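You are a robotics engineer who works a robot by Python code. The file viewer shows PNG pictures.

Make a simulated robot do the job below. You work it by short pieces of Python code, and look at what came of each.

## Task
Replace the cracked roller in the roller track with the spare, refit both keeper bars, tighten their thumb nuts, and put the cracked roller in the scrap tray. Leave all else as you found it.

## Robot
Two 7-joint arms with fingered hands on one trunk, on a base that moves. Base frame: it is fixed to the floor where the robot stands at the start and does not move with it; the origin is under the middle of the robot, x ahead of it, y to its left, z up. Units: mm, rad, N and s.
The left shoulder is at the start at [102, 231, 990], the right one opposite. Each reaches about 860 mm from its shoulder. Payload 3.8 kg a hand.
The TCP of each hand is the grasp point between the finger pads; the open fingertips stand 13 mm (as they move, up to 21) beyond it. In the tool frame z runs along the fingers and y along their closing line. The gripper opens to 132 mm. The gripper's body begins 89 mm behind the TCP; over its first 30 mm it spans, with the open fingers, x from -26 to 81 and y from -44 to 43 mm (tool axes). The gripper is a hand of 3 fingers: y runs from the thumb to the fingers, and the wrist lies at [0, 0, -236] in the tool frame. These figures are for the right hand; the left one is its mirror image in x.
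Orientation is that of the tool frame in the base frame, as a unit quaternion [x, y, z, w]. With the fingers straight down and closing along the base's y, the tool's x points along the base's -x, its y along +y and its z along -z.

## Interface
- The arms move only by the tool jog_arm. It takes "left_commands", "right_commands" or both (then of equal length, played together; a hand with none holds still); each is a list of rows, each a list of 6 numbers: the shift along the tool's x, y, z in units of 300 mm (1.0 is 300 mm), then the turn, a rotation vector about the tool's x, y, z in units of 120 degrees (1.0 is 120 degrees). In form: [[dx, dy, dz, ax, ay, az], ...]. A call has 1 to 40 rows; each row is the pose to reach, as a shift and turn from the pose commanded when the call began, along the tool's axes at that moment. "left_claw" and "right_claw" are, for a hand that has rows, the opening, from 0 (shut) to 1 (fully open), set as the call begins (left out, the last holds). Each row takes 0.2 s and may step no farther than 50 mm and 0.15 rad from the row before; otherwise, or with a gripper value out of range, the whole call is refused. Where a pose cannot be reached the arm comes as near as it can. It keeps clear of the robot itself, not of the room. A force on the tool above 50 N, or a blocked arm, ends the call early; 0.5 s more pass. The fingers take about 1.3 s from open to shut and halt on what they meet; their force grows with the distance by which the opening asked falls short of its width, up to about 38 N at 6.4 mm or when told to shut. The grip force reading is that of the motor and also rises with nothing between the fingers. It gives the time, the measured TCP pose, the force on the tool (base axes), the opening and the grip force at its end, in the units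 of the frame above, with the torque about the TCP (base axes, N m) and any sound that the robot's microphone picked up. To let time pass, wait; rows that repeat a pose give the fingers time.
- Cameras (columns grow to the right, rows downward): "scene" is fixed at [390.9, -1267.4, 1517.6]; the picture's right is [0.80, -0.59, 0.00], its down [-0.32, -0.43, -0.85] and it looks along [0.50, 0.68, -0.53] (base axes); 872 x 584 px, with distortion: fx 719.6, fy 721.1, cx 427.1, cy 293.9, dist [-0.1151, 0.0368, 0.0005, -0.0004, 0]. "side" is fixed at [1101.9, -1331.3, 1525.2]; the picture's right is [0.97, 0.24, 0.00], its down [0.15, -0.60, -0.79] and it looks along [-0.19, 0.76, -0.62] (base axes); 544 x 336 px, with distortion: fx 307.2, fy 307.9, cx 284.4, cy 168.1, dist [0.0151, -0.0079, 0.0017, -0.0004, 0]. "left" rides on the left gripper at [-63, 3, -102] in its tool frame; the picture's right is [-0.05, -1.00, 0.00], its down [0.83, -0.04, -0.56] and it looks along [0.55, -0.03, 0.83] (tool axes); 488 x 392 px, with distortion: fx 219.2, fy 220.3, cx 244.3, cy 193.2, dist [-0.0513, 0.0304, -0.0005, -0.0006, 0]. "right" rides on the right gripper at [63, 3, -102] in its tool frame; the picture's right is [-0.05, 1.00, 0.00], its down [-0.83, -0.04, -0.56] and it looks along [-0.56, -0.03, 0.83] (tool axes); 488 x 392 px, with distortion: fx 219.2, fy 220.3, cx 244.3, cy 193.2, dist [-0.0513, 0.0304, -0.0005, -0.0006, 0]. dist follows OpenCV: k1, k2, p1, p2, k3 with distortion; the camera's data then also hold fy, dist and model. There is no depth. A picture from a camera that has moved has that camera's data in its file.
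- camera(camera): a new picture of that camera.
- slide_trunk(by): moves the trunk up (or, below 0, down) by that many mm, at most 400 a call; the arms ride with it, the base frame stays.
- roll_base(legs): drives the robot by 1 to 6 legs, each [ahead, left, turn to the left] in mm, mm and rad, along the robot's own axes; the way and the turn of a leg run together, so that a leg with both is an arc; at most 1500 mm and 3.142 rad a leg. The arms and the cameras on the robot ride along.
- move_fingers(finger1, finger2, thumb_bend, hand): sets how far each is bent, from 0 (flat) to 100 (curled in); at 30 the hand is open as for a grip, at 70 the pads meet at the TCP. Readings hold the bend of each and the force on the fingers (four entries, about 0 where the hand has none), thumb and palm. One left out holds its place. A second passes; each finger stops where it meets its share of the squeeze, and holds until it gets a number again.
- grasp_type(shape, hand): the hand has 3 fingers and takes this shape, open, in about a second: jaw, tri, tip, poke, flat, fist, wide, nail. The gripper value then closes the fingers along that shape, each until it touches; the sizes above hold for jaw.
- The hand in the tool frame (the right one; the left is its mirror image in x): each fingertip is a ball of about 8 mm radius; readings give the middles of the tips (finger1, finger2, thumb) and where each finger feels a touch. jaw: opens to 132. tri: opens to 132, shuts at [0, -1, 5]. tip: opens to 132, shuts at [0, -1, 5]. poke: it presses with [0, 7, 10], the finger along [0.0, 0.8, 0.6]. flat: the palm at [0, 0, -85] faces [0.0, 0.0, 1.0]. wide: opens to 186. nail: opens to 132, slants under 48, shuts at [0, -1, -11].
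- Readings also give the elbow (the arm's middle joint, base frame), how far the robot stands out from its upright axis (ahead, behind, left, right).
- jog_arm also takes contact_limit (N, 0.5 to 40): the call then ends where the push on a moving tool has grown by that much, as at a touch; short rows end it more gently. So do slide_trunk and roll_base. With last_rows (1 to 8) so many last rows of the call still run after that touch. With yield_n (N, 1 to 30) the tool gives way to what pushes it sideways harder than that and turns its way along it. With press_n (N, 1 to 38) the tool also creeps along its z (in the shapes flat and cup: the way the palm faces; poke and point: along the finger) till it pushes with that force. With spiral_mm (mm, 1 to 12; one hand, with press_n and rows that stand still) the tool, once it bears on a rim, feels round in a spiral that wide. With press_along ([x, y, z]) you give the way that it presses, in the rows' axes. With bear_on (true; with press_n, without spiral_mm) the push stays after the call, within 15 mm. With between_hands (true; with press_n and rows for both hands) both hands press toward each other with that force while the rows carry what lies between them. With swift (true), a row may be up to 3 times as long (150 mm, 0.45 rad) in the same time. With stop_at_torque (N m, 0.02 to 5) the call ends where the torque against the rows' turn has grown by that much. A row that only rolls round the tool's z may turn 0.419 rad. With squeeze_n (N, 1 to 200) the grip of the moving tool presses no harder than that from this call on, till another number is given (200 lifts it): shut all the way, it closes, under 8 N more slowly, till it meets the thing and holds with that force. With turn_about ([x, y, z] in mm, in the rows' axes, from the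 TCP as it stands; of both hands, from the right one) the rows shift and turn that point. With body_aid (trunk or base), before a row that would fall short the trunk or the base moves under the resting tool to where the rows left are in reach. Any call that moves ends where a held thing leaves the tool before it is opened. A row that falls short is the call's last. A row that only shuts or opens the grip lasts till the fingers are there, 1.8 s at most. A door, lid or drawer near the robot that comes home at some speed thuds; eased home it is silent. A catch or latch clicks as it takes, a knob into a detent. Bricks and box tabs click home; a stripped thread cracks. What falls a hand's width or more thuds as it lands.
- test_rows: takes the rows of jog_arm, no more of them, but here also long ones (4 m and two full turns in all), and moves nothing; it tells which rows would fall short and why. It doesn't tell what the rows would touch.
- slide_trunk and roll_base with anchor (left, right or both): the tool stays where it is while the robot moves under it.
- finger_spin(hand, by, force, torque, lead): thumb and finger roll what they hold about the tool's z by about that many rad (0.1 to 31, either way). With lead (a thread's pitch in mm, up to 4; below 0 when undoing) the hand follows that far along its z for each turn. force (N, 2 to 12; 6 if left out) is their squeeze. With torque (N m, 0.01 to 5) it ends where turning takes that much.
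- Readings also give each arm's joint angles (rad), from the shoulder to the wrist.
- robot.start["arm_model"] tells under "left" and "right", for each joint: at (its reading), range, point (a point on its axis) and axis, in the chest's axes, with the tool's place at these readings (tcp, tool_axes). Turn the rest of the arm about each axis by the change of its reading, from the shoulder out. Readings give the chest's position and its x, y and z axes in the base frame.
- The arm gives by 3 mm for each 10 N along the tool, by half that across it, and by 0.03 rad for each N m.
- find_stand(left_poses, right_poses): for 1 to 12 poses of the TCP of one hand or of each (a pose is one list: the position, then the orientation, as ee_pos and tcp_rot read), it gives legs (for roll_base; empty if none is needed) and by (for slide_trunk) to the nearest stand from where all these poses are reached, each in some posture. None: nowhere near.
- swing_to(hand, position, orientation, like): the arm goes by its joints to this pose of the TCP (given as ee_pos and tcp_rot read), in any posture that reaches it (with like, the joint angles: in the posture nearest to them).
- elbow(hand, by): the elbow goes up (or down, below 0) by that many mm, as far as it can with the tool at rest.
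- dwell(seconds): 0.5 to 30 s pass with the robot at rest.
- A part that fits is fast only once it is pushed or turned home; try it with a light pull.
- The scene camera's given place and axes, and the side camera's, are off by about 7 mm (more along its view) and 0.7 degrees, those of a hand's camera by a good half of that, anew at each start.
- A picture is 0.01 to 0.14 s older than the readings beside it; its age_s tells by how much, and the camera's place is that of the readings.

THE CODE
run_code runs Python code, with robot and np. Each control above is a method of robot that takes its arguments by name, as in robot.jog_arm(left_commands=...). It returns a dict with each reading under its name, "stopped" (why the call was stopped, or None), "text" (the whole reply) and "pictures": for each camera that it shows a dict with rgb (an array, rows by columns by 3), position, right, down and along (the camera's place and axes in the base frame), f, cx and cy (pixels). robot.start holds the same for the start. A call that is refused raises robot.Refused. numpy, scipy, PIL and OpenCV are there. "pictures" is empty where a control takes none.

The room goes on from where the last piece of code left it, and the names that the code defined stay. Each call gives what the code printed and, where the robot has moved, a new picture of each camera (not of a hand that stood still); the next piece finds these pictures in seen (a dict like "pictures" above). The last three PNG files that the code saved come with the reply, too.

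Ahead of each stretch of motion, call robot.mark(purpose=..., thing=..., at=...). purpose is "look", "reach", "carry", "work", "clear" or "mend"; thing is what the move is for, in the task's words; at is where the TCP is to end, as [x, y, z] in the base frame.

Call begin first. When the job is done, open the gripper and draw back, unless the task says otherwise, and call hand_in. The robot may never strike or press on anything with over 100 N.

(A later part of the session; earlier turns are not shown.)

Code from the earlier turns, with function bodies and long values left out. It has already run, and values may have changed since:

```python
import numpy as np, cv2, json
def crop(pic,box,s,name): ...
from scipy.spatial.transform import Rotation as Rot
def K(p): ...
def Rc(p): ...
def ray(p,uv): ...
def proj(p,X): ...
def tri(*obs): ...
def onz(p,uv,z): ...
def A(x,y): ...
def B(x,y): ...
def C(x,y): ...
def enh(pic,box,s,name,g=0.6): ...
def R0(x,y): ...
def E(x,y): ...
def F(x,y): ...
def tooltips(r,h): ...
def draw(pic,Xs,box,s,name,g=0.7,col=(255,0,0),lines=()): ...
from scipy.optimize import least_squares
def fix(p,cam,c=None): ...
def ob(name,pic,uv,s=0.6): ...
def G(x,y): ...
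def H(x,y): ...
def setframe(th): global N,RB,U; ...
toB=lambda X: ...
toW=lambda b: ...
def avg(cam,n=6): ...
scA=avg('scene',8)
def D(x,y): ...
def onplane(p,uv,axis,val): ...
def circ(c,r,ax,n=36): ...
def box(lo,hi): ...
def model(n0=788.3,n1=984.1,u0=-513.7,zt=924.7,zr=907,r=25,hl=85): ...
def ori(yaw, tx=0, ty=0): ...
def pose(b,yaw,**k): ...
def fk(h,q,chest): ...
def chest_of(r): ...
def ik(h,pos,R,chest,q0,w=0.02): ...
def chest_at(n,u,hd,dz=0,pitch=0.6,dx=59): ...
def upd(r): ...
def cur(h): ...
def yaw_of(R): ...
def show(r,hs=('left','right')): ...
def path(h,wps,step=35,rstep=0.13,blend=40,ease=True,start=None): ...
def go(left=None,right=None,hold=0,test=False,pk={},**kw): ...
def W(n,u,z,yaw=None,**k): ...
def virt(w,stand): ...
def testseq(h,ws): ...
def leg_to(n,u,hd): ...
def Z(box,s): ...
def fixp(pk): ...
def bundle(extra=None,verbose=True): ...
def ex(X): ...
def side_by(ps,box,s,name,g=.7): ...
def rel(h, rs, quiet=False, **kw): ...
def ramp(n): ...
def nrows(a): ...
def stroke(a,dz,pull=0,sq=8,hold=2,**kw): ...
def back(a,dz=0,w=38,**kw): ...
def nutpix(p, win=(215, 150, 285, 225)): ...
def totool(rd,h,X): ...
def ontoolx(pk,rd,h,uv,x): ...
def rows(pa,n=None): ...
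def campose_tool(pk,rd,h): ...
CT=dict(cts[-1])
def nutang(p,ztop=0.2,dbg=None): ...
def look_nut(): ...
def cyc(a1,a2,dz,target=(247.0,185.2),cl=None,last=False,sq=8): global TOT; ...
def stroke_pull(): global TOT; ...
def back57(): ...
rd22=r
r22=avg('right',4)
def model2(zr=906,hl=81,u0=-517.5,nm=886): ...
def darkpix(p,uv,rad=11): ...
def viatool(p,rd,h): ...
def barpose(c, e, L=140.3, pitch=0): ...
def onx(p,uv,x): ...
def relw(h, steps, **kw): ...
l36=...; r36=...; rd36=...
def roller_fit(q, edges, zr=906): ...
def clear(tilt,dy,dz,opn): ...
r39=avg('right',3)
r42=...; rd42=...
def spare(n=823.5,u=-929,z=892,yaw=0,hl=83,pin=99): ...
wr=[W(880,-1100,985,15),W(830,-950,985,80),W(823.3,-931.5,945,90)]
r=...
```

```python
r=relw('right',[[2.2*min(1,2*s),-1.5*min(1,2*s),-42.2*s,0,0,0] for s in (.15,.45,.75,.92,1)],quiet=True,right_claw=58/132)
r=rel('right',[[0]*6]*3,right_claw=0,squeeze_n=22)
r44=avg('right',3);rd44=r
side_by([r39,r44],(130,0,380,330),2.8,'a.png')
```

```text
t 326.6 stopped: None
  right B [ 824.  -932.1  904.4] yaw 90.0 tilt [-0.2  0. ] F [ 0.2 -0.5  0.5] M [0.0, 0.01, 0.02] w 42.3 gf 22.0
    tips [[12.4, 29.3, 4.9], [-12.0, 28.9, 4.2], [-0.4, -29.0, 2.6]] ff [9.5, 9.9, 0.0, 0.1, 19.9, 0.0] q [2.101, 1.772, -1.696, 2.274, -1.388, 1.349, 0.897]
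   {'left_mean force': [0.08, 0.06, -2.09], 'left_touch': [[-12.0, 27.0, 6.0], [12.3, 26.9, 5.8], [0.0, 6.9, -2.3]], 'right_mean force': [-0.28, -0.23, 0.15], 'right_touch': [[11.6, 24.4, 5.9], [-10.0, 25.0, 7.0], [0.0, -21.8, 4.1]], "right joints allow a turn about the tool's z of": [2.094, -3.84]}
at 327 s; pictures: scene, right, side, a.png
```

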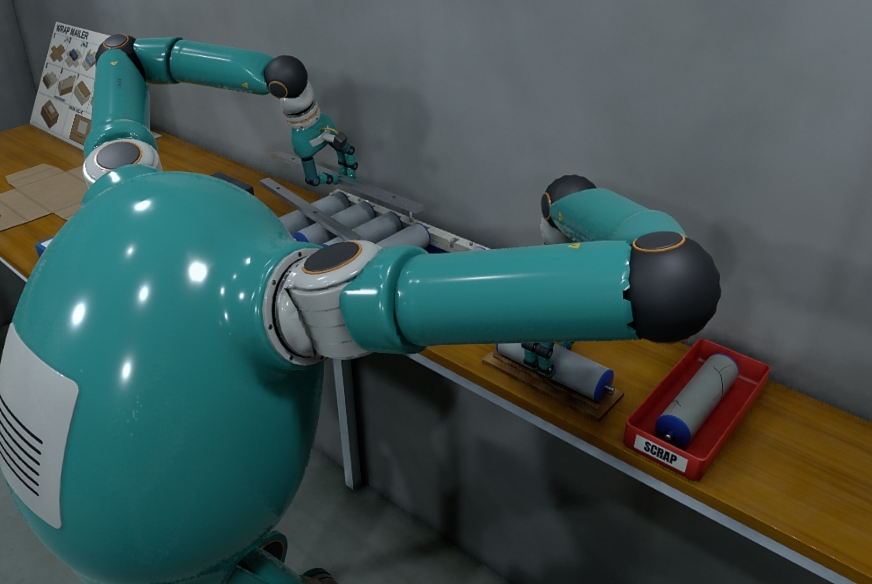

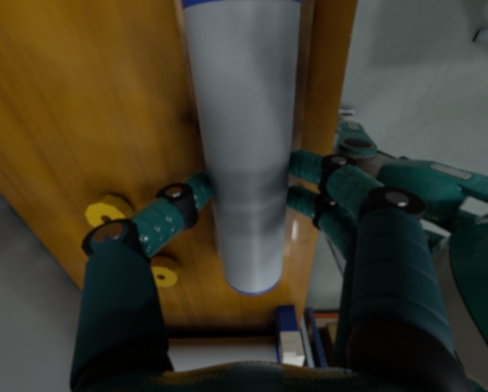

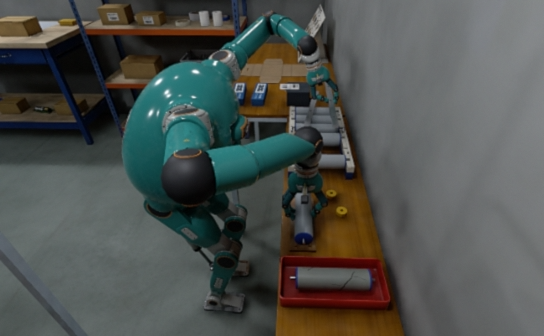

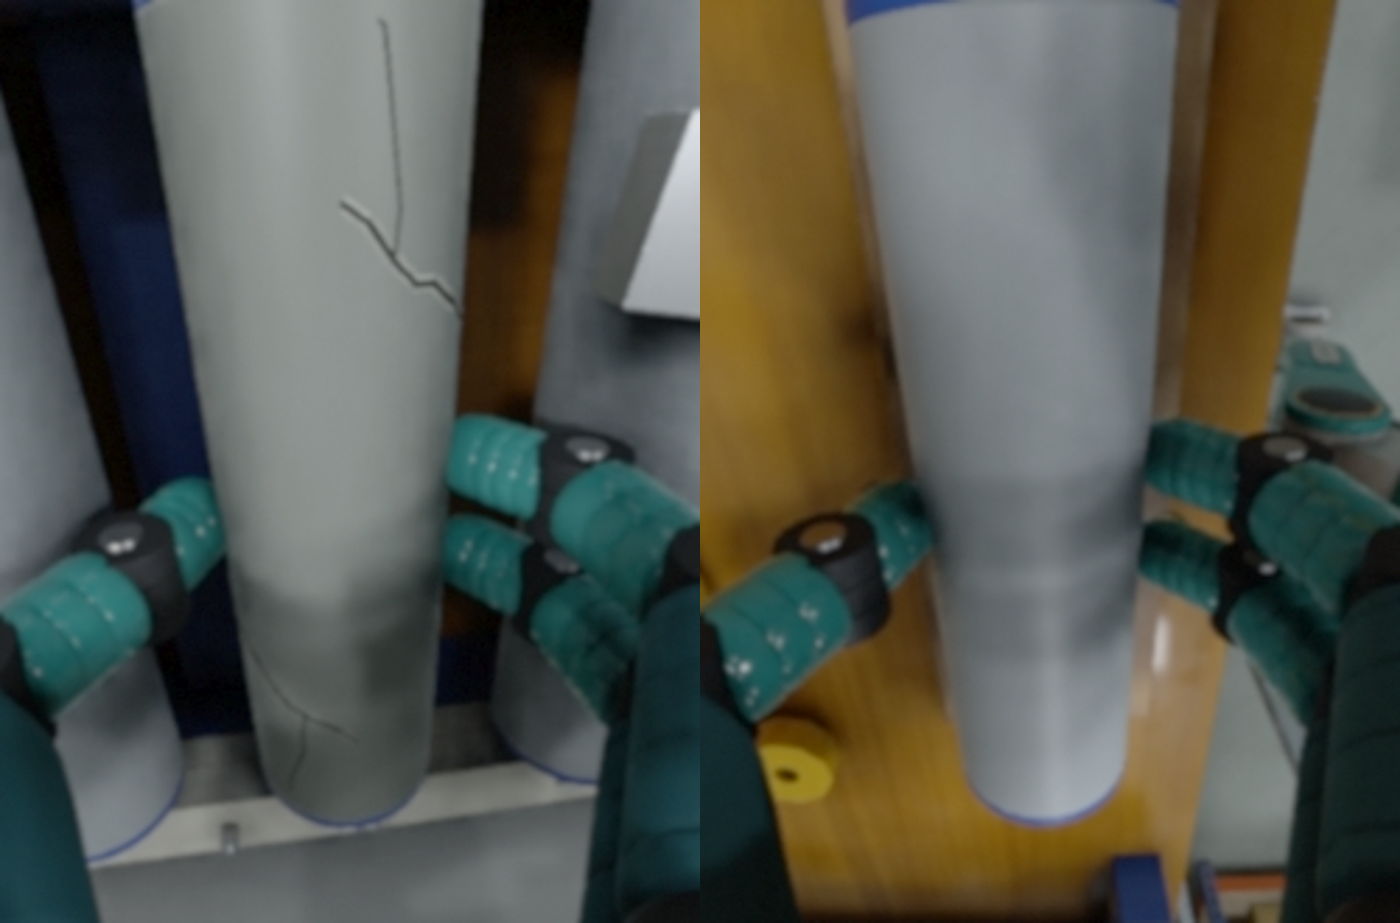

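```python
robot.mark(purpose='carry',thing='spare roller',at=list(map(float,toW((886,-623,918)))))
r=relw('right',[[0,0,d,0,0,0] for d in (4,11,22,36)],quiet=True)
r45=avg('right',2);show(r,['right'])
if r['right_gripper_force']>12:
    b=toB(cur('right')[0])
    wr=[W(b[0]+3,b[1]+5,1000,85),W(880,-740,1010,15,tx=4),W(886,-628,1000,0,tx=6),W(886,-623,958,0,tx=6)]
    r=go(right=wr,test=True,pk=dict(blend=[30,60,20],rstep=.12,step=30))
    if 'short' not in r['text']:
        r=go(right=wr,pk=dict(blend=[30,60,20],rstep=.12,step=30))
        r46=avg('right',4);rd46=r;l46=avg('left',3);sd46=avg('side',5)
        side_by([r44,r46],(130,0,380,330),2.8,'a.png')
        crop(sd46,(275,90,375,190),9,'b.png')
```

```text
t 327.8 stopped: None
  right B [ 823.5 -933.1  938.5] yaw 90.0 tilt [-0.2  0. ] F [-0.6  0.3 -2. ] M [0.03, -0.03, -0.02] w 41.6 gf 22.1
    tips [[12.4, 29.3, 4.9], [-12.0, 28.9, 4.2], [-0.4, -29.0, 2.6]] ff [9.4, 9.6, 0.1, 0.0, 19.7, 0.1] q [2.155, 1.792, -1.63, 2.258, -1.306, 1.447, 0.881]
   {'left_touch': [[-12.7, 27.7, 6.6], [11.9, 26.8, 5.5], [0.4, 6.9, -1.8]], 'right_touch': [[11.7, 23.5, 6.1], [-10.3, 22.9, 5.5], [0.4, -21.5, 4.6]], "right joints allow a turn about the tool's z of": [2.094, -3.84]}
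   20 every row is in reach
right fingertips at the last pose, as now bent (base frame): [[981.0, -393.0, 955.0], [1005.0, -388.0, 955.0], [1005.0, -446.0, 951.0]]
t 332.4 stopped: None
  right B [ 888.4 -624.4  958. ] yaw -0.1 tilt [-0.1  6. ] F [ 0.4  0.3 -0.7] M [-0.01, 0.02, -0.01] w 41.4 gf 22.0
    tips [[12.4, 29.3, 4.9], [-12.0, 28.9, 4.2], [-0.4, -29.0, 2.6]] ff [9.4, 9.2, 0.0, 0.0, 19.4, 0.0] q [2.388, 0.873, -1.688, 1.848, -1.131, 1.211, 2.93]
   {'left_touch': [[-11.8, 26.7, 6.3], [12.2, 27.4, 6.8], [-0.4, 6.9, -2.2]], 'right_touch': [[12.0, 22.4, 6.2], [-11.3, 21.9, 6.4], [0.5, -21.3, 3.8]], "right joints allow a turn about the tool's z of": [0.698, -5.934]}
at 332 s; pictures: scene, right, side, a.png, b.png
```

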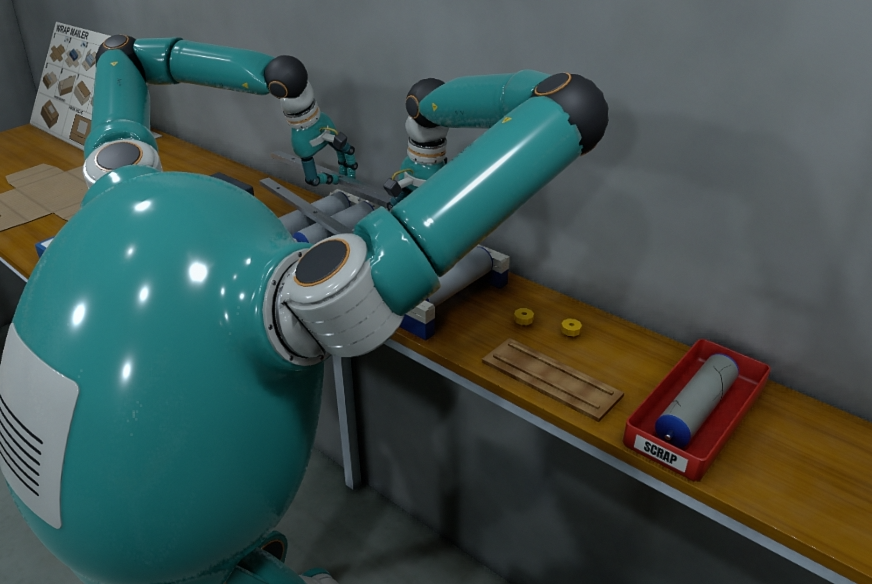

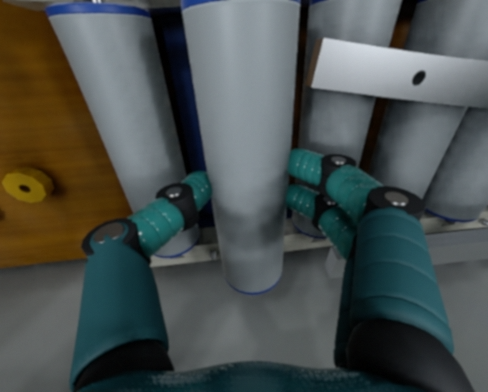

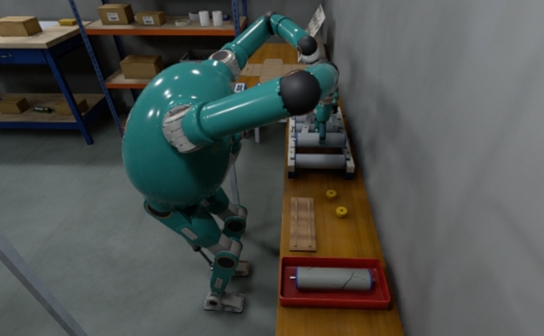

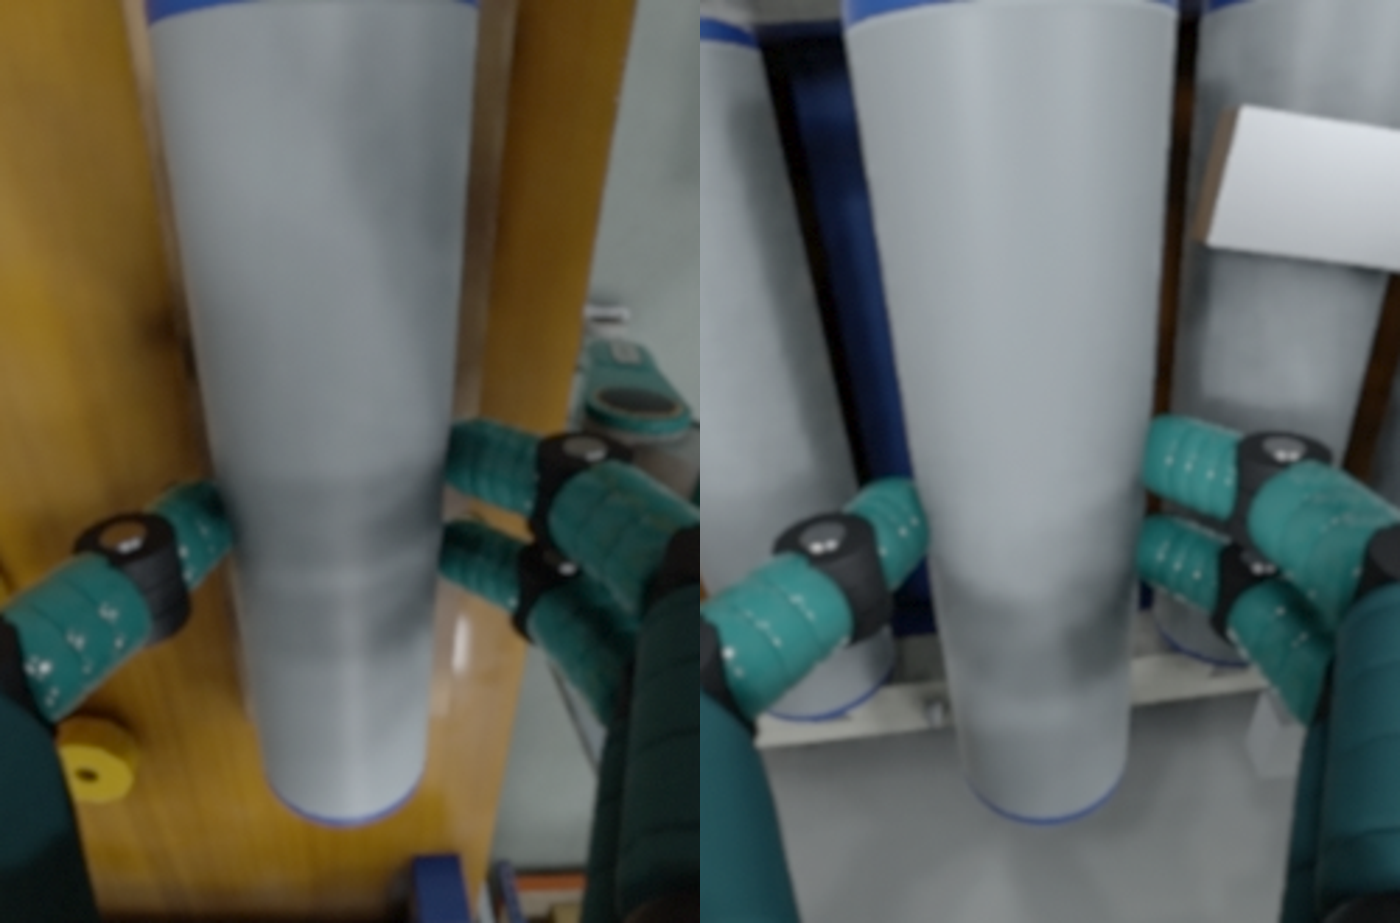

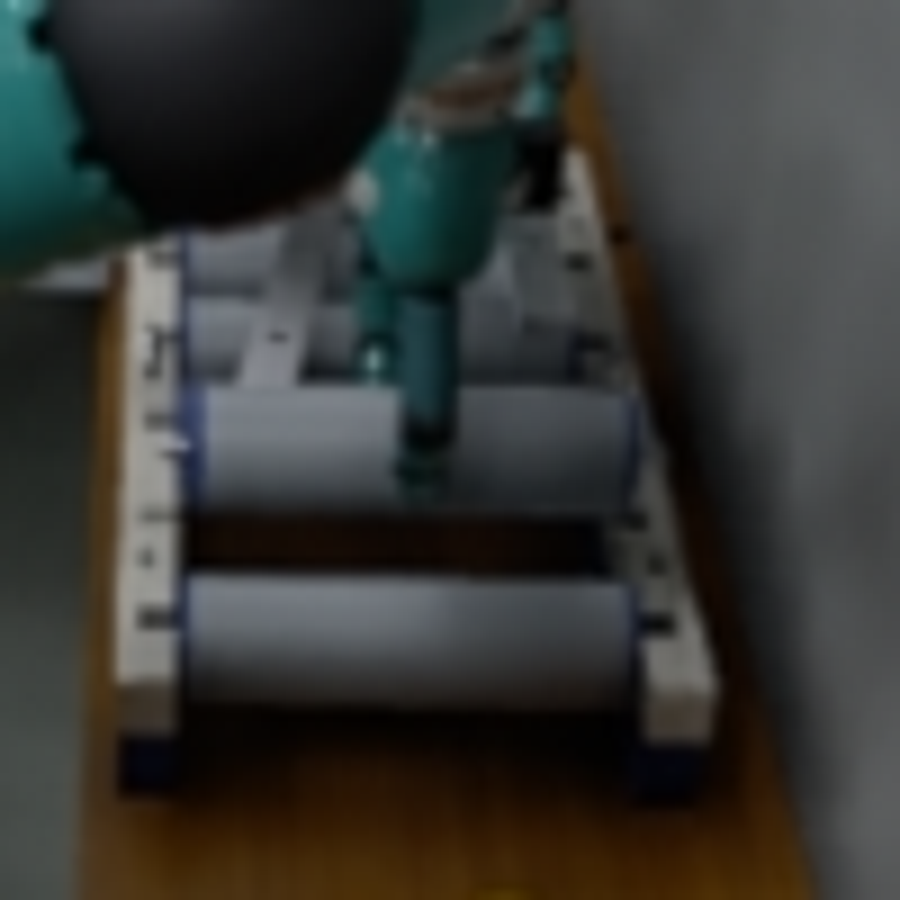

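```python
def edge(p,row,x0,w=4,ch=None):
    L=p['rgb'].astype(float)[row-1:row+2].mean(0);g=np.linalg.norm(np.gradient(L,axis=0),axis=1)
    i=int(round(x0));s=g[i-w:i+w+1];j=i-w+int(np.argmax(s));k=np.arange(j-1,j+2);return float((g[k]**2*k).sum()/(g[k]**2).sum())
def axis_fit(q,obs,r_,x0,B=True):
    # obs: pixels on the silhouettes; line through (a=0: u,z) with slopes, along axis 0
    rs=[ray(q,uv) for uv in obs]
    if B:rs=[(toB(o)-[886,0,0],toB(d)) for o,d in rs]
    def f(x):
        p0=np.array([0,x[0],x[1]]);a=np.array([1,x[2],x[3]]);out=[]
        for o,d in rs:
            n_=np.cross(a,d);n_/=np.linalg.norm(n_);out.append(abs((o-p0)@n_)-r_)
        return out
    s=least_squares(f,[x0[0],x0[1],0,0]);return np.round(s.x*[1,1,57.3,57.3],2).tolist(),round(float(np.std(s.fun)),2)
def sil(q,p,c,r_,rows_,sides=(-1,1),B=True):
    out=[]
    for s in sides:
        o=toB(q['position']) if B else q['position'];v=np.array([c[0]-o[1],c[1]-o[2]]);D_=np.linalg.norm(v);a=np.arctan2(v[1],v[0])+s*np.arcsin(r_/D_)
        t=o[1:]+np.sqrt(D_**2-r_**2)*np.array([np.cos(a),np.sin(a)])
        X=np.array([[n,*t] for n in (np.linspace(800,970,30) if B else np.linspace(85,-85,30))]);uv=proj(q,toW(X) if B else X)
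        for row in rows_:out.append((edge(p,row,np.interp(row,uv[:,1],uv[:,0])),row))
    return out
q36=viatool(r36,rd36,'right')
for r_ in (24,24.5,25):
    print(r_,[axis_fit(q36,sil(q36,r36,(u,906),r_,rw),r_,(u,906)) for u,rw in ((-622.7,range(35,200,12)),(-692.7,range(45,165,10)),(-552.7,[25,33,41,100,112,124,136]))])
q=viatool(r46,rd46,'right')
print('now',[axis_fit(q,sil(q,r46,(u,906),24.3,rw),24.3,(u,906)) for u,rw in ((-692.7,range(25,175,10)),(-552.7,[15,25,33,100,112,124,136]))])
for nm,p in (('cracked',r39),('spare',r46)):
    print(nm,axis_fit(CT,sil(CT,p,(0,10),24.3,list(range(15,145,10))+[230,245,260],B=False),24.3,(0,10),B=False))
crop(r46,(20,0,260,120),6,'a.png');crop(r46,(130,200,350,310),6,'b.png')
```

```text
24 [([-623.42, 910.45, -0.13, 0.73], 0.18), ([-692.68, 908.9, -0.06, 0.1], 0.12), ([-554.51, 909.77, -0.04, -0.53], 0.08)]
24.5 [([-623.45, 906.51, -0.13, 0.73], 0.18), ([-694.15, 904.94, -0.06, 0.1], 0.12), ([-553.11, 905.84, -0.04, -0.53], 0.09)]
25 [([-623.48, 902.57, -0.13, 0.73], 0.19), ([-695.63, 900.98, -0.06, 0.1], 0.13), ([-551.71, 901.92, -0.04, -0.53], 0.09)]
now [([-693.39, 907.36, 0.06, 0.12], 0.07), ([-553.88, 908.69, -0.58, 0.58], 0.06)]
cracked ([0.69, 7.11, 0.12, 0.05], 0.07)
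spare ([0.34, 10.33, 0.48, -0.18], 0.32)
at 332 s; pictures: a.png, b.png
```

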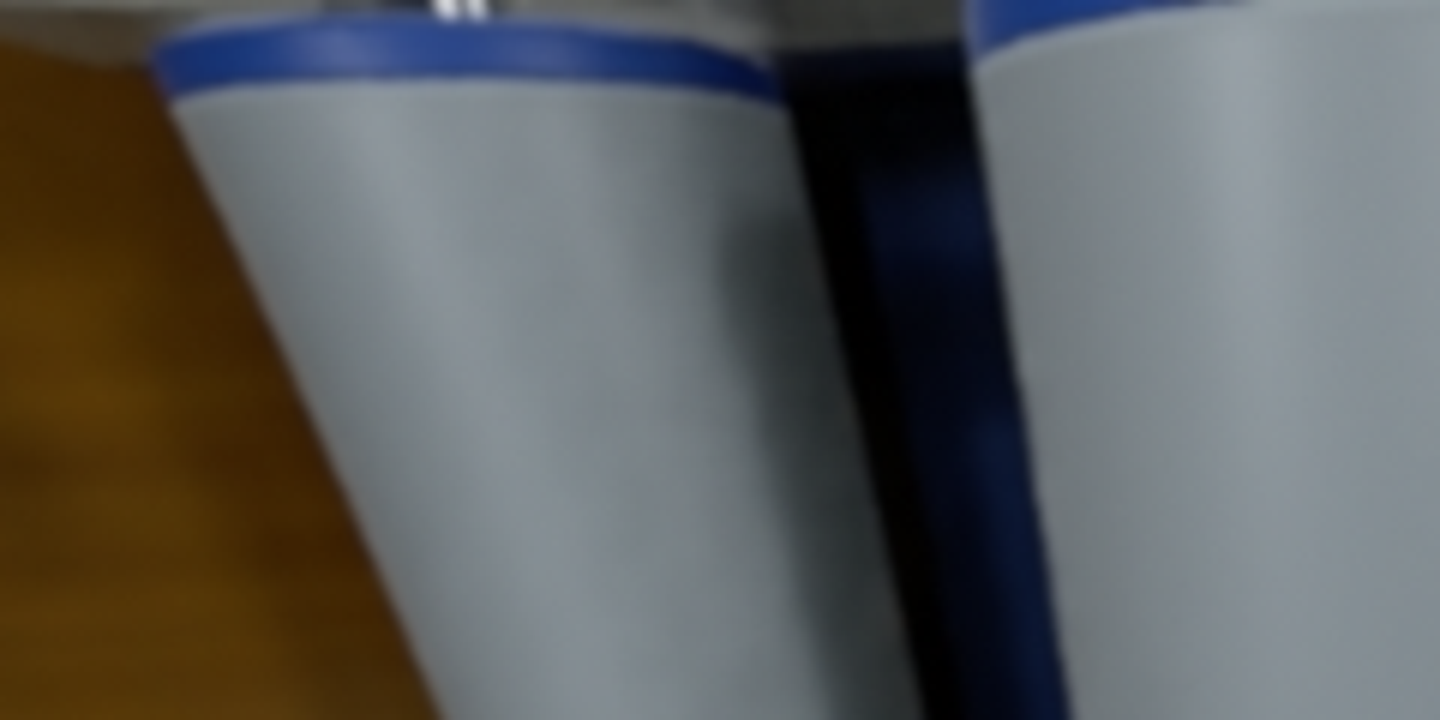

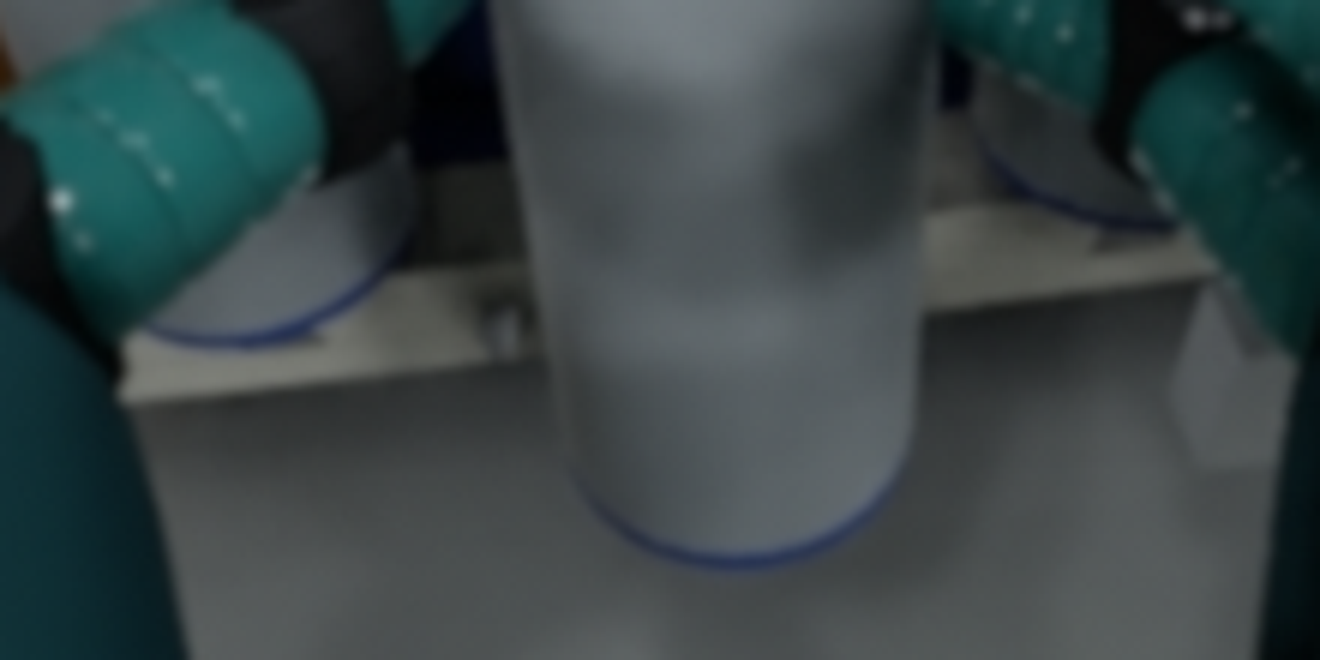

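```python
za=Z((20,0),6);zb_=Z((130,200),6)
print('roller6 ends',toB(onz(q,za(440,15),931.3)),toB(onz(q,za(440,78),931.3)),toB(onz(q,zb_(235,348),931.3)))
print('far rail top edges',toB(onz(q,zb_(470,266),919.4)),toB(onz(q,zb_(470,370),919.4)))
far=onz(CT,zb_(735,571),-14);near=onz(CT,za(1300,1),-14);print(far,near)
p,R=cur('right');print('spare ends',toB(p+R.apply(far)),toB(p+R.apply(near)))
```

```text
roller6 ends [ 800.8 -686.6  931.3] [ 804.2 -688.2  931.3] [ 968.6 -694.1  931.3]
far rail top edges [ 969.5 -660.6  919.4] [ 993.  -664.1  919.4]
[-86.1  -0.8 -14. ] [ 80.1  -0.  -14. ]
spare ends [ 974.5 -626.8  971.6] [ 808.4 -625.8  972.1]
at 332 s; pictures: none, as the robot has not moved
```

```python
r=relw('right',[[-3,-.3,0,0,0,0],[-5.5,-.6,-1.5,0,0,0]]+[[-5.5,-.6,-d,0,0,0] for d in (6,11,16,20,23,26,30,34,37,39,41,43,45)],contact_limit=3)
r47=avg('right',4);rd47=r;sd47=avg('side',5)
side_by([r39,r47],(110,0,410,330),2.4,'a.png')
crop(sd47,(275,90,375,190),9,'b.png')
```

```text
t 334.2 stopped: stopped in row 6 (right hand): the force on the tool changed by as much as was asked; the commanded pose now lies on the row's line, as far along as the tool got
  right B [ 881.7 -623.4  942.7] yaw -0.1 tilt [-0.1  6.1] F [ 2.1 -0.3 -0.9] M [0.01, 0.02, 0.0] w 41.5 gf 21.7
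    tips [[12.4, 29.3, 4.9], [-12.1, 27.5, 4.1], [-0.4, -29.0, 2.6]] ff [9.6, 9.7, 0.0, 0.1, 19.7, 0.0] q [2.37, 0.869, -1.698, 1.88, -1.161, 1.18, 2.96]
   {'left_touch': [[-12.1, 27.5, 5.5], [12.1, 26.8, 5.5], [-0.6, 6.7, -2.5]], 'right_touch': [[13.3, 23.7, 6.2], [-11.5, 23.0, 5.7], [-0.1, -22.7, 4.8]], "right joints allow a turn about the tool's z of": [0.698, -5.934], 'stopped in row 6 (right hand)': "the force on the tool changed by as much as was asked; the commanded pose now lies on the row's line, as far along as the tool got"}
at 334 s; pictures: scene, right, side, a.png, b.png
```

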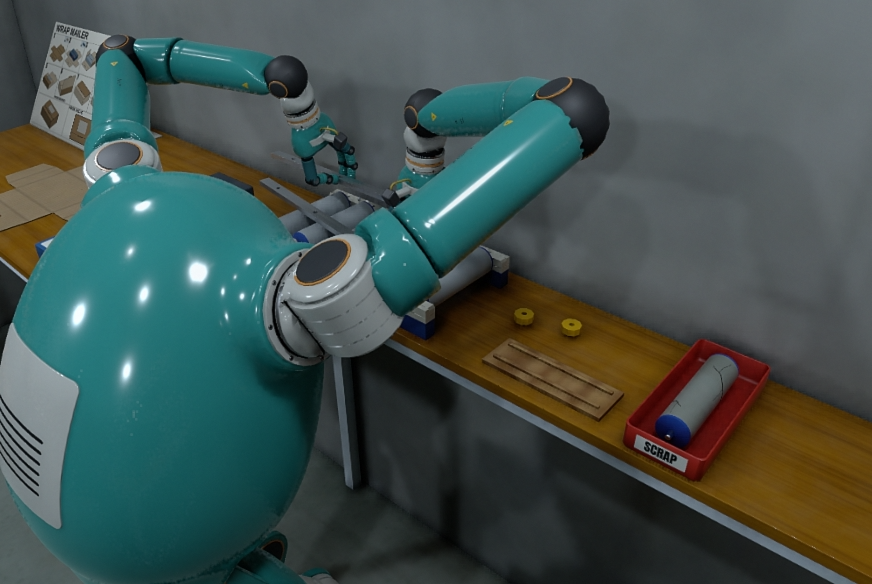

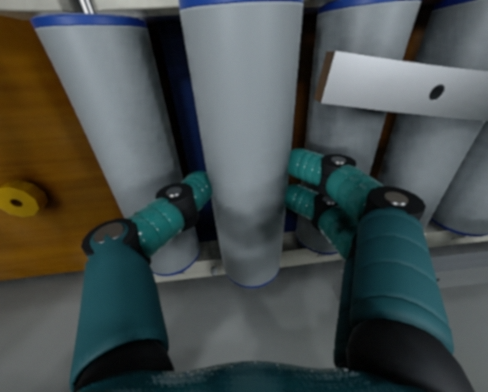

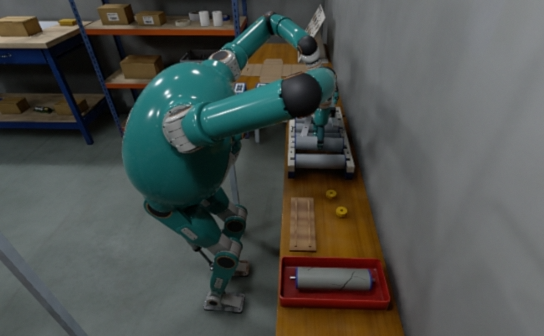

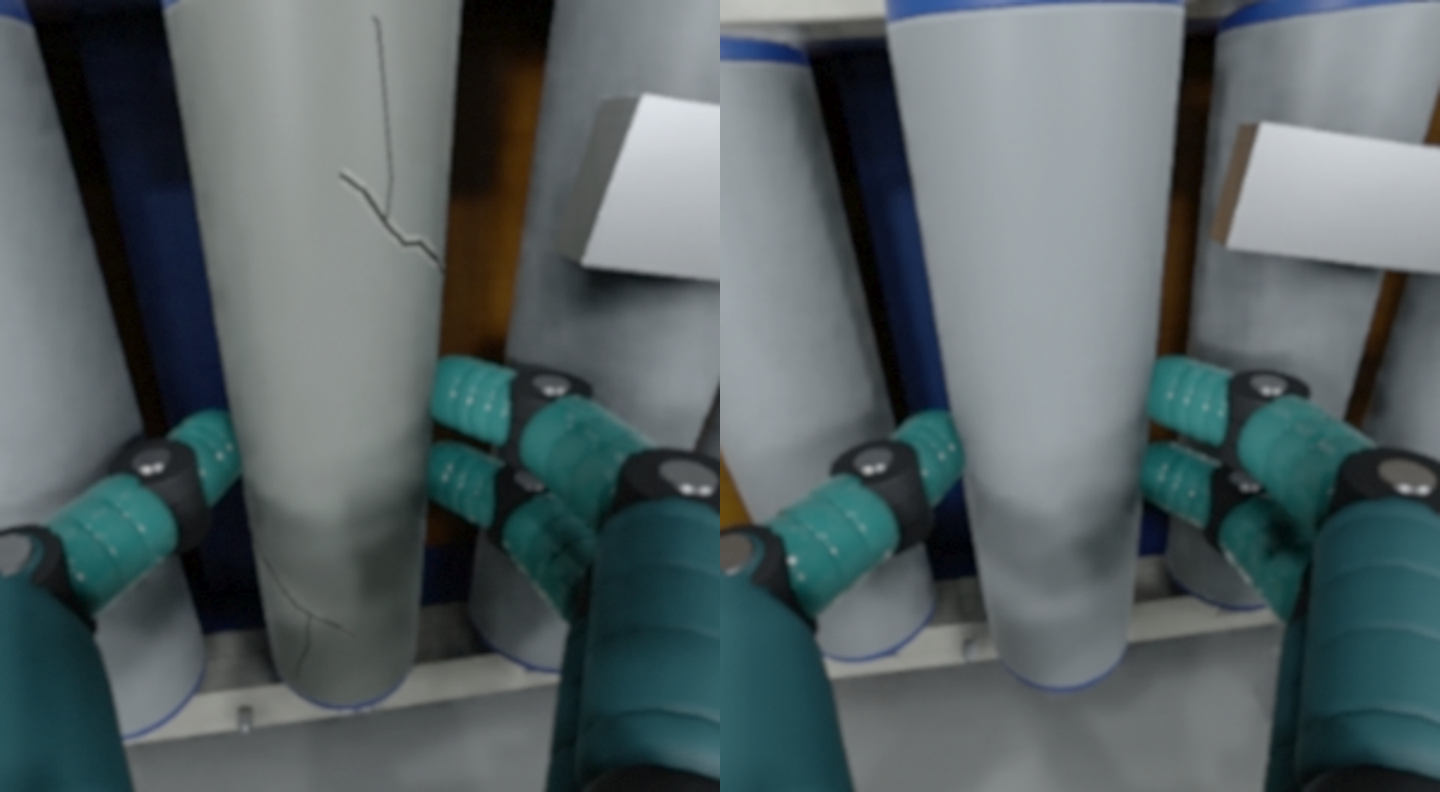

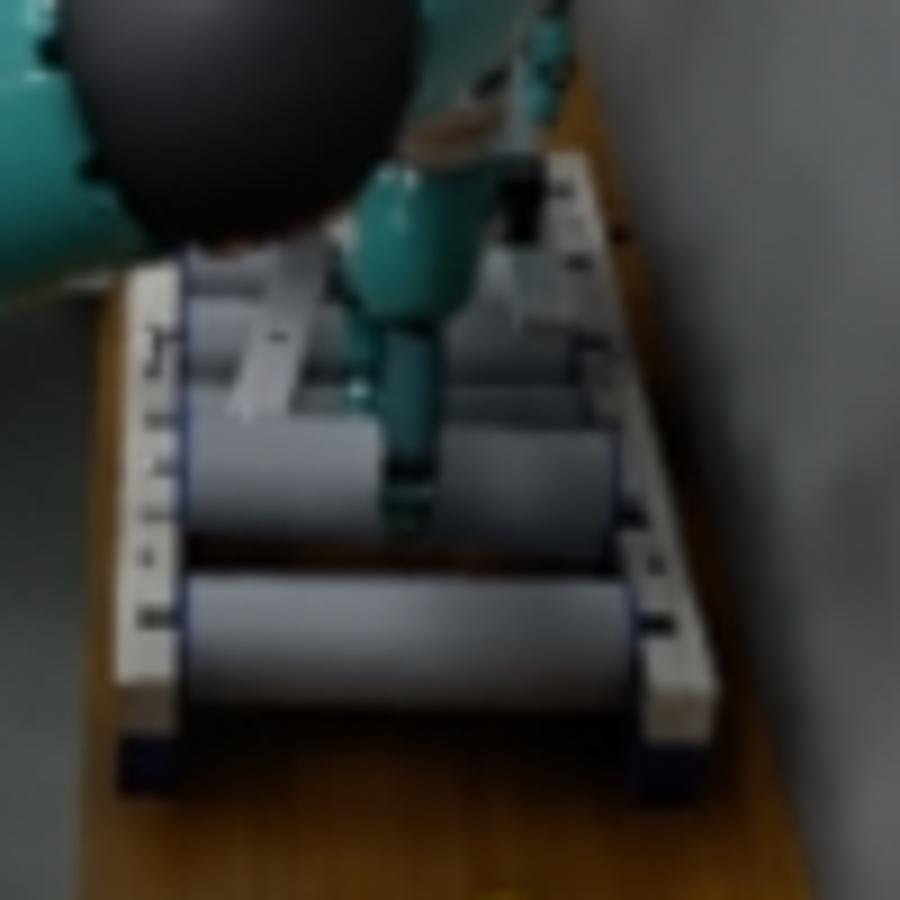

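```python
q=viatool(r47,rd47,'right')
print('neigh',[axis_fit(q,sil(q,r47,(u,906),24.3,rw),24.3,(u,906)) for u,rw in ((-692.7,range(35,175,10)),(-552.7,[20,28,36,110,120,130,140]))])
sp=axis_fit(CT,sil(CT,r47,(0,10),24.3,list(range(15,145,10))+[225,238,250],B=False),24.3,(0,10),B=False);print(sp)
crop(r47,(20,0,340,110),4.5,'a.png');crop(r47,(130,200,350,310),6,'b.png')
```

```text
neigh [([-692.16, 905.94, -0.01, -0.21], 0.06), ([-551.0, 904.19, 0.33, -1.46], 0.74)]
([0.28, 9.79, 0.63, -3.13], 0.08)
at 334 s; pictures: a.png, b.png
```

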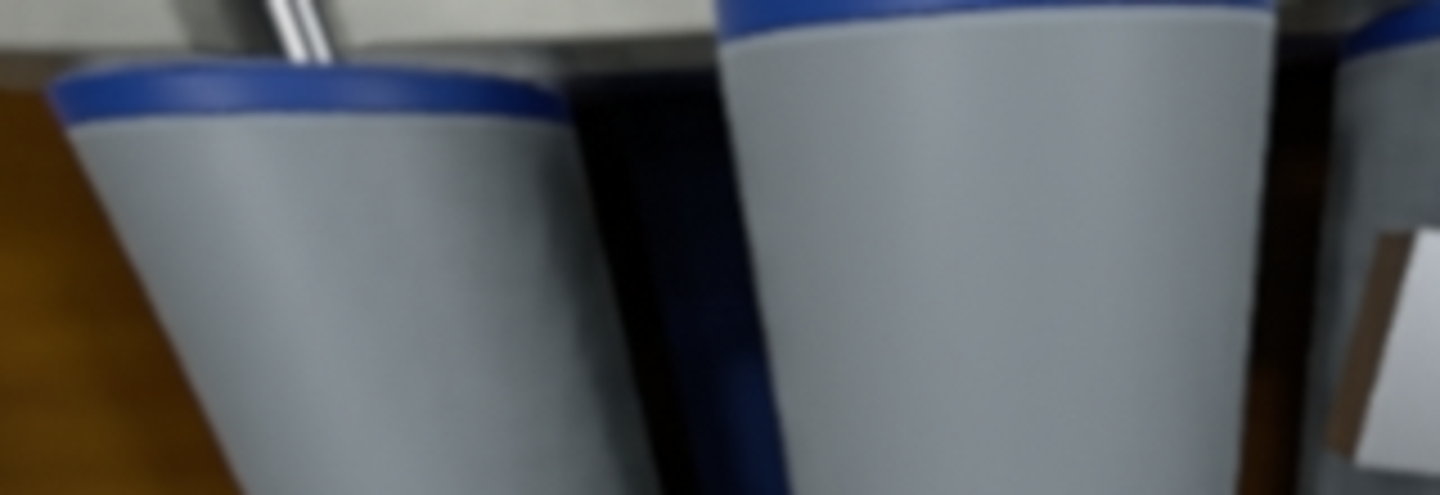

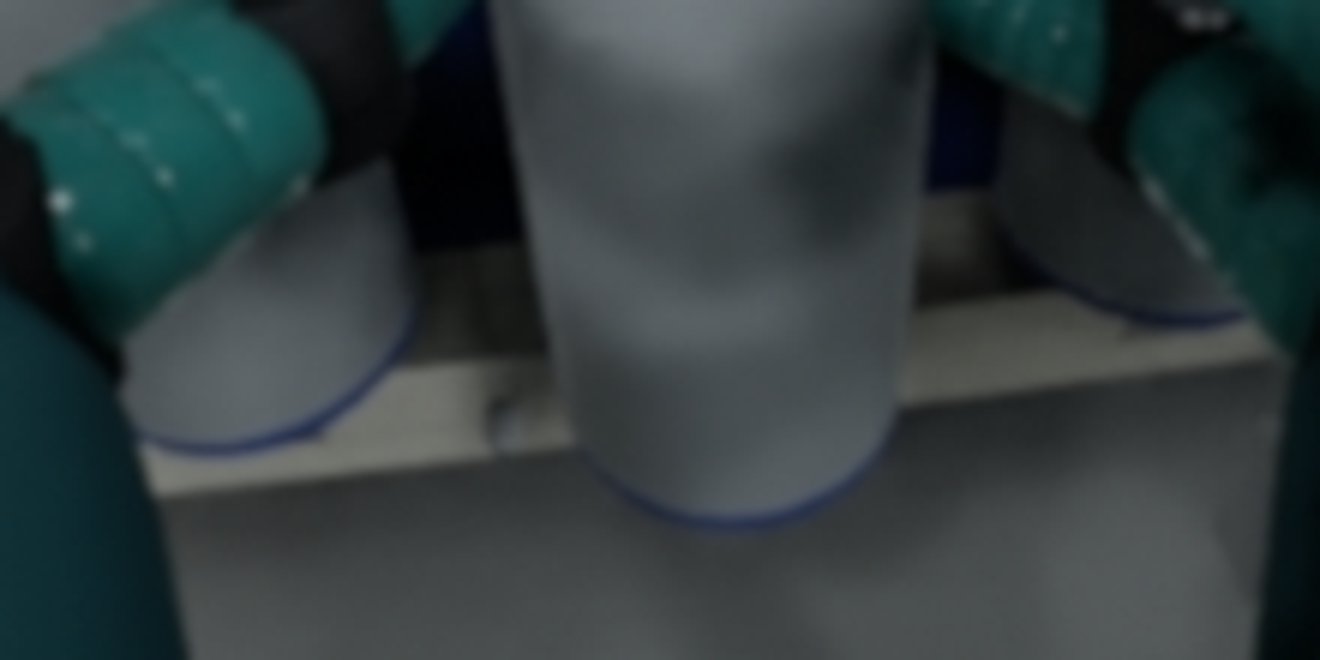

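```python
robot.mark(purpose='carry',thing='spare roller',at=list(map(float,toW((884,-623,916)))))
r=relw('right',[[1.2,0,0,0,-1.2,.3],[2.1,0,-1.5,0,-2.4,.6]]+[[2.1,0,-d,0,-3,.7] for d in (4,7,10,13,16,19,22,24,26,28,30,32)],contact_limit=4,turn_about=[-2,0,10])
r48=avg('right',4);rd48=r;sd48=avg('side',5)
side_by([r39,r48],(110,0,410,330),2.4,'a.png')
crop(sd48,(275,90,375,190),9,'b.png')
print(axis_fit(CT,sil(CT,r48,(0,10),24.3,list(range(15,145,10))+[225,238,250],B=False),24.3,(0,10),B=False))
```

```text
t 337.4 stopped: stopped in row 13 (right hand): the force on the tool changed by as much as was asked; the commanded pose now lies on the row's line, as far along as the tool got
  right B [ 883.1 -624.   917.6] yaw 0.6 tilt [2.9 6. ] F [-0.2 -1.4 -1.5] M [0.01, -0.01, -0.03] w 41.4 gf 22.4
    tips [[12.4, 28.2, 5.0], [-12.1, 27.5, 4.1], [-0.4, -29.0, 2.6]] ff [9.0, 10.3, 0.1, 0.0, 20.2, 0.0] q [2.377, 0.848, -1.772, 1.932, -1.246, 1.086, 3.011]
   {'left_touch': [[-12.1, 26.6, 5.8], [11.9, 26.6, 5.7], [0.0, 6.9, -1.7]], 'right_touch': [[12.1, 23.4, 6.0], [-10.4, 23.4, 5.9], [-0.1, -22.8, 4.3]], "right joints allow a turn about the tool's z of": [0.0, -6.109], 'stopped in row 13 (right hand)': "the force on the tool changed by as much as was asked; the commanded pose now lies on the row's line, as far along as the tool got"}
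   ([0.1, 10.32, 0.84, -2.47], 0.06)
at 337 s; pictures: scene, right, side, a.png, b.png
```

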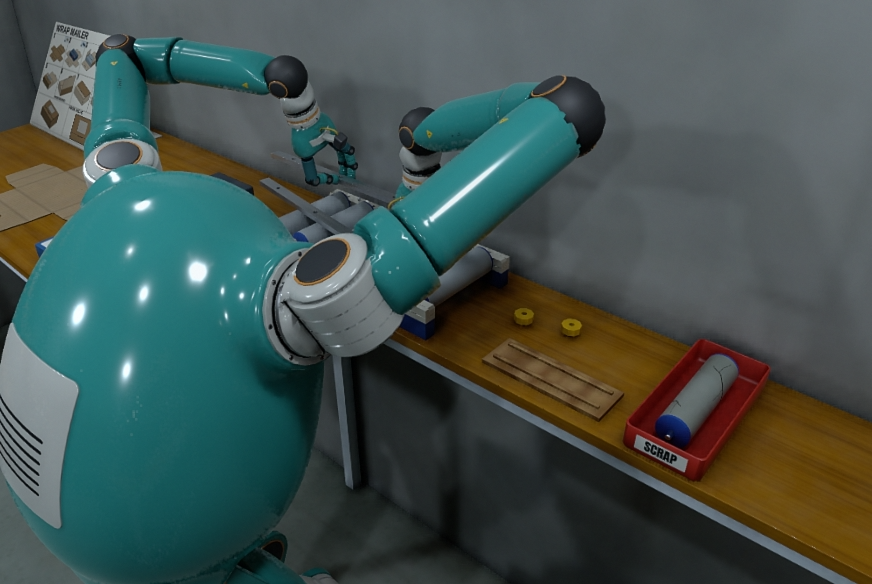

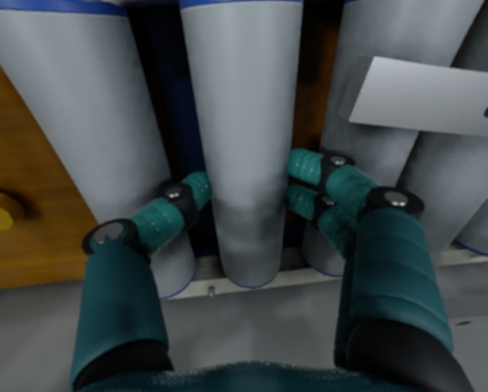

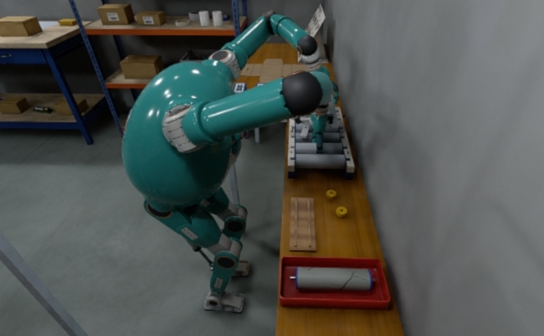

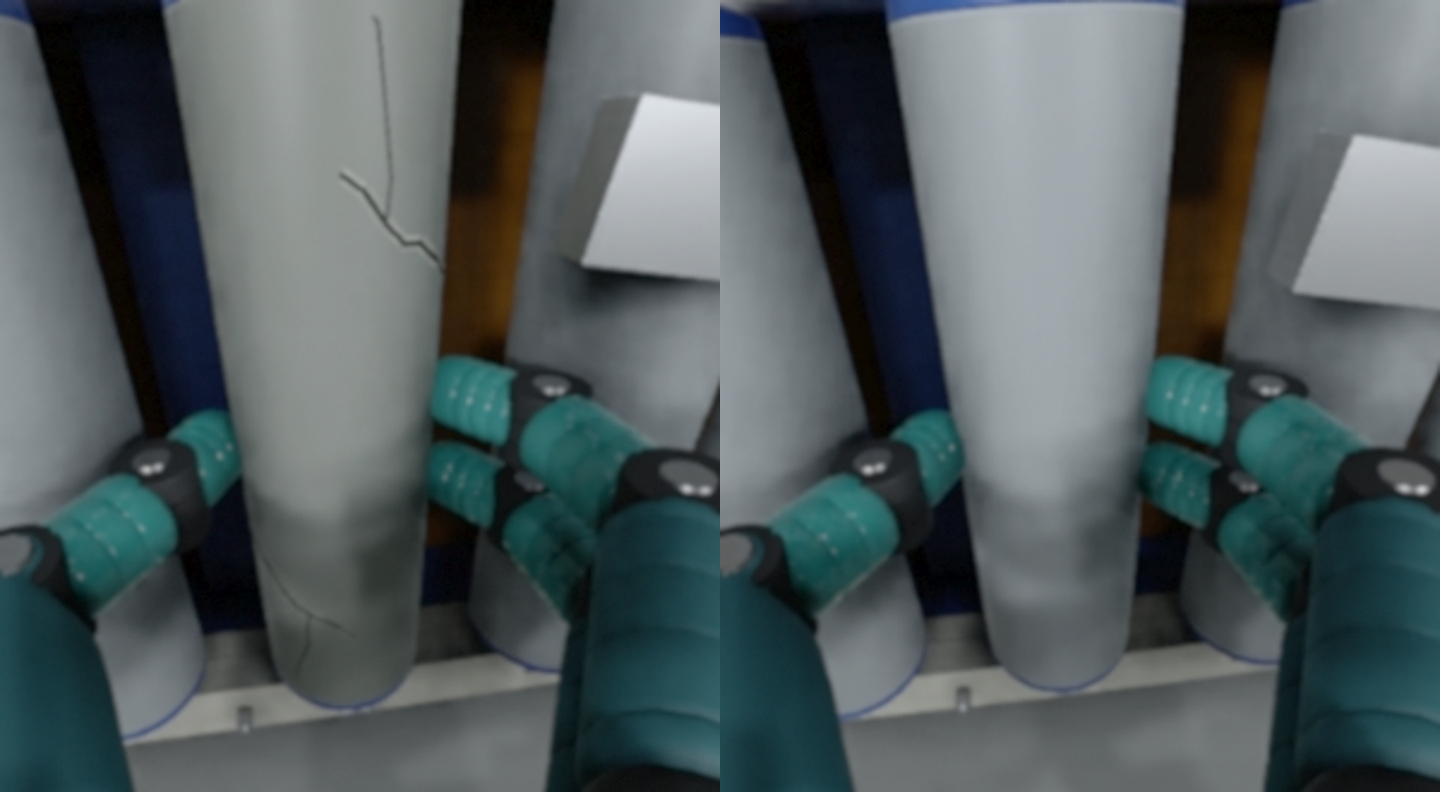

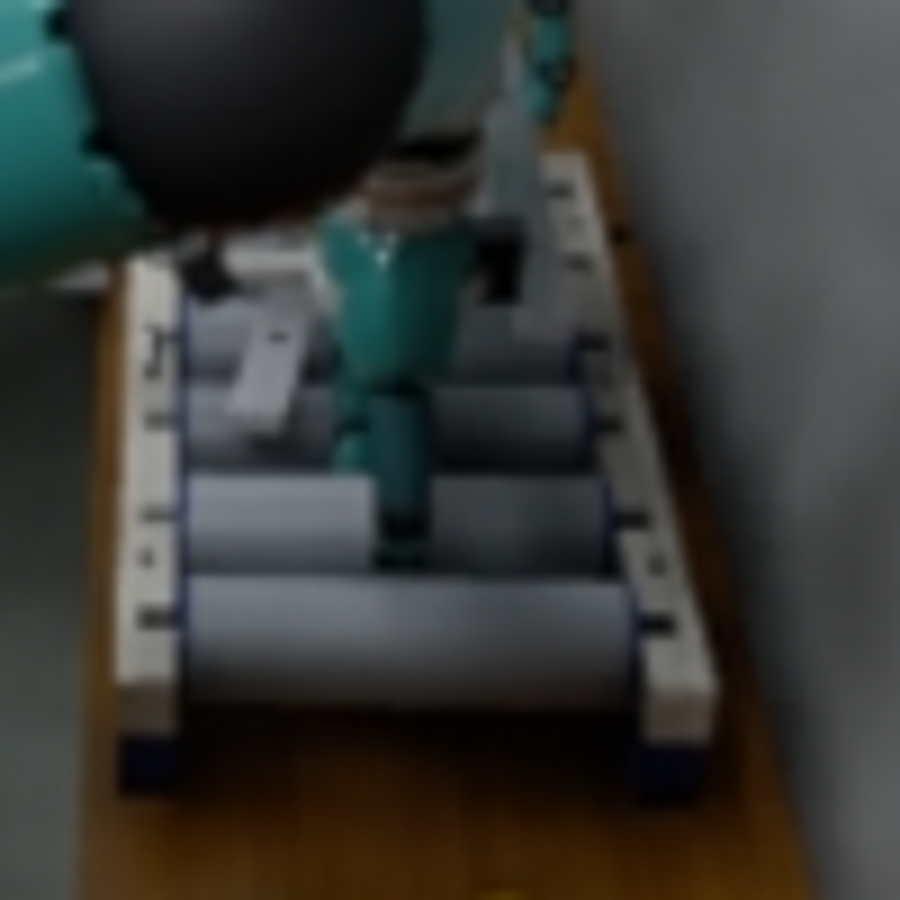

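```python
robot.mark(purpose='clear',thing='spare roller',at=list(map(float,toW((883,-628,1000)))))
r=relw('right',[[0,0,0,0,0,0]]+[[0,-.04*d,d,0,3*min(1,d/80),0] for d in (4,12,26,45,66,82)],right_claw=51/132)
r49=avg('right',4);rd49=r;q=viatool(r49,r,'right')
print([axis_fit(q,sil(q,r49,(u,906),24.3,rw),24.3,(u,906)) for u,rw in ((-622.7,range(40,170,10)),(-692.7,range(50,160,10)))])
crop(r49,(60,0,440,260),3.8,'a.png')
l49=avg('left',3);side_by([l36,l49],(160,110,320,370),4.5,'b.png')
```

```text
t 339.8 stopped: None
  right B [ 881.1 -625.9  998.5] yaw 0.6 tilt [0.3 6. ] F [-0.5 -0.6 -0.1] M [0.01, 0.01, 0.04] w 51.0 gf 0.1
    tips [[11.9, 32.7, 4.6], [-11.7, 32.6, 5.2], [0.0, -33.8, 4.2]] ff [0.0, 0.1, 0.0, 0.1, 0.0, 0.0] q [2.461, 0.899, -1.667, 1.838, -1.052, 1.271, 2.897]
   {'left_touch': [[-12.0, 27.1, 5.1], [12.0, 26.5, 5.9], [-0.2, 6.5, -2.1]], "right joints allow a turn about the tool's z of": [0.524, -5.934]}
   [([-622.17, 908.52, 0.11, 0.38], 0.13), ([-691.99, 907.35, -0.16, 0.07], 0.11)]
at 340 s; pictures: scene, right, side, a.png, b.png
```

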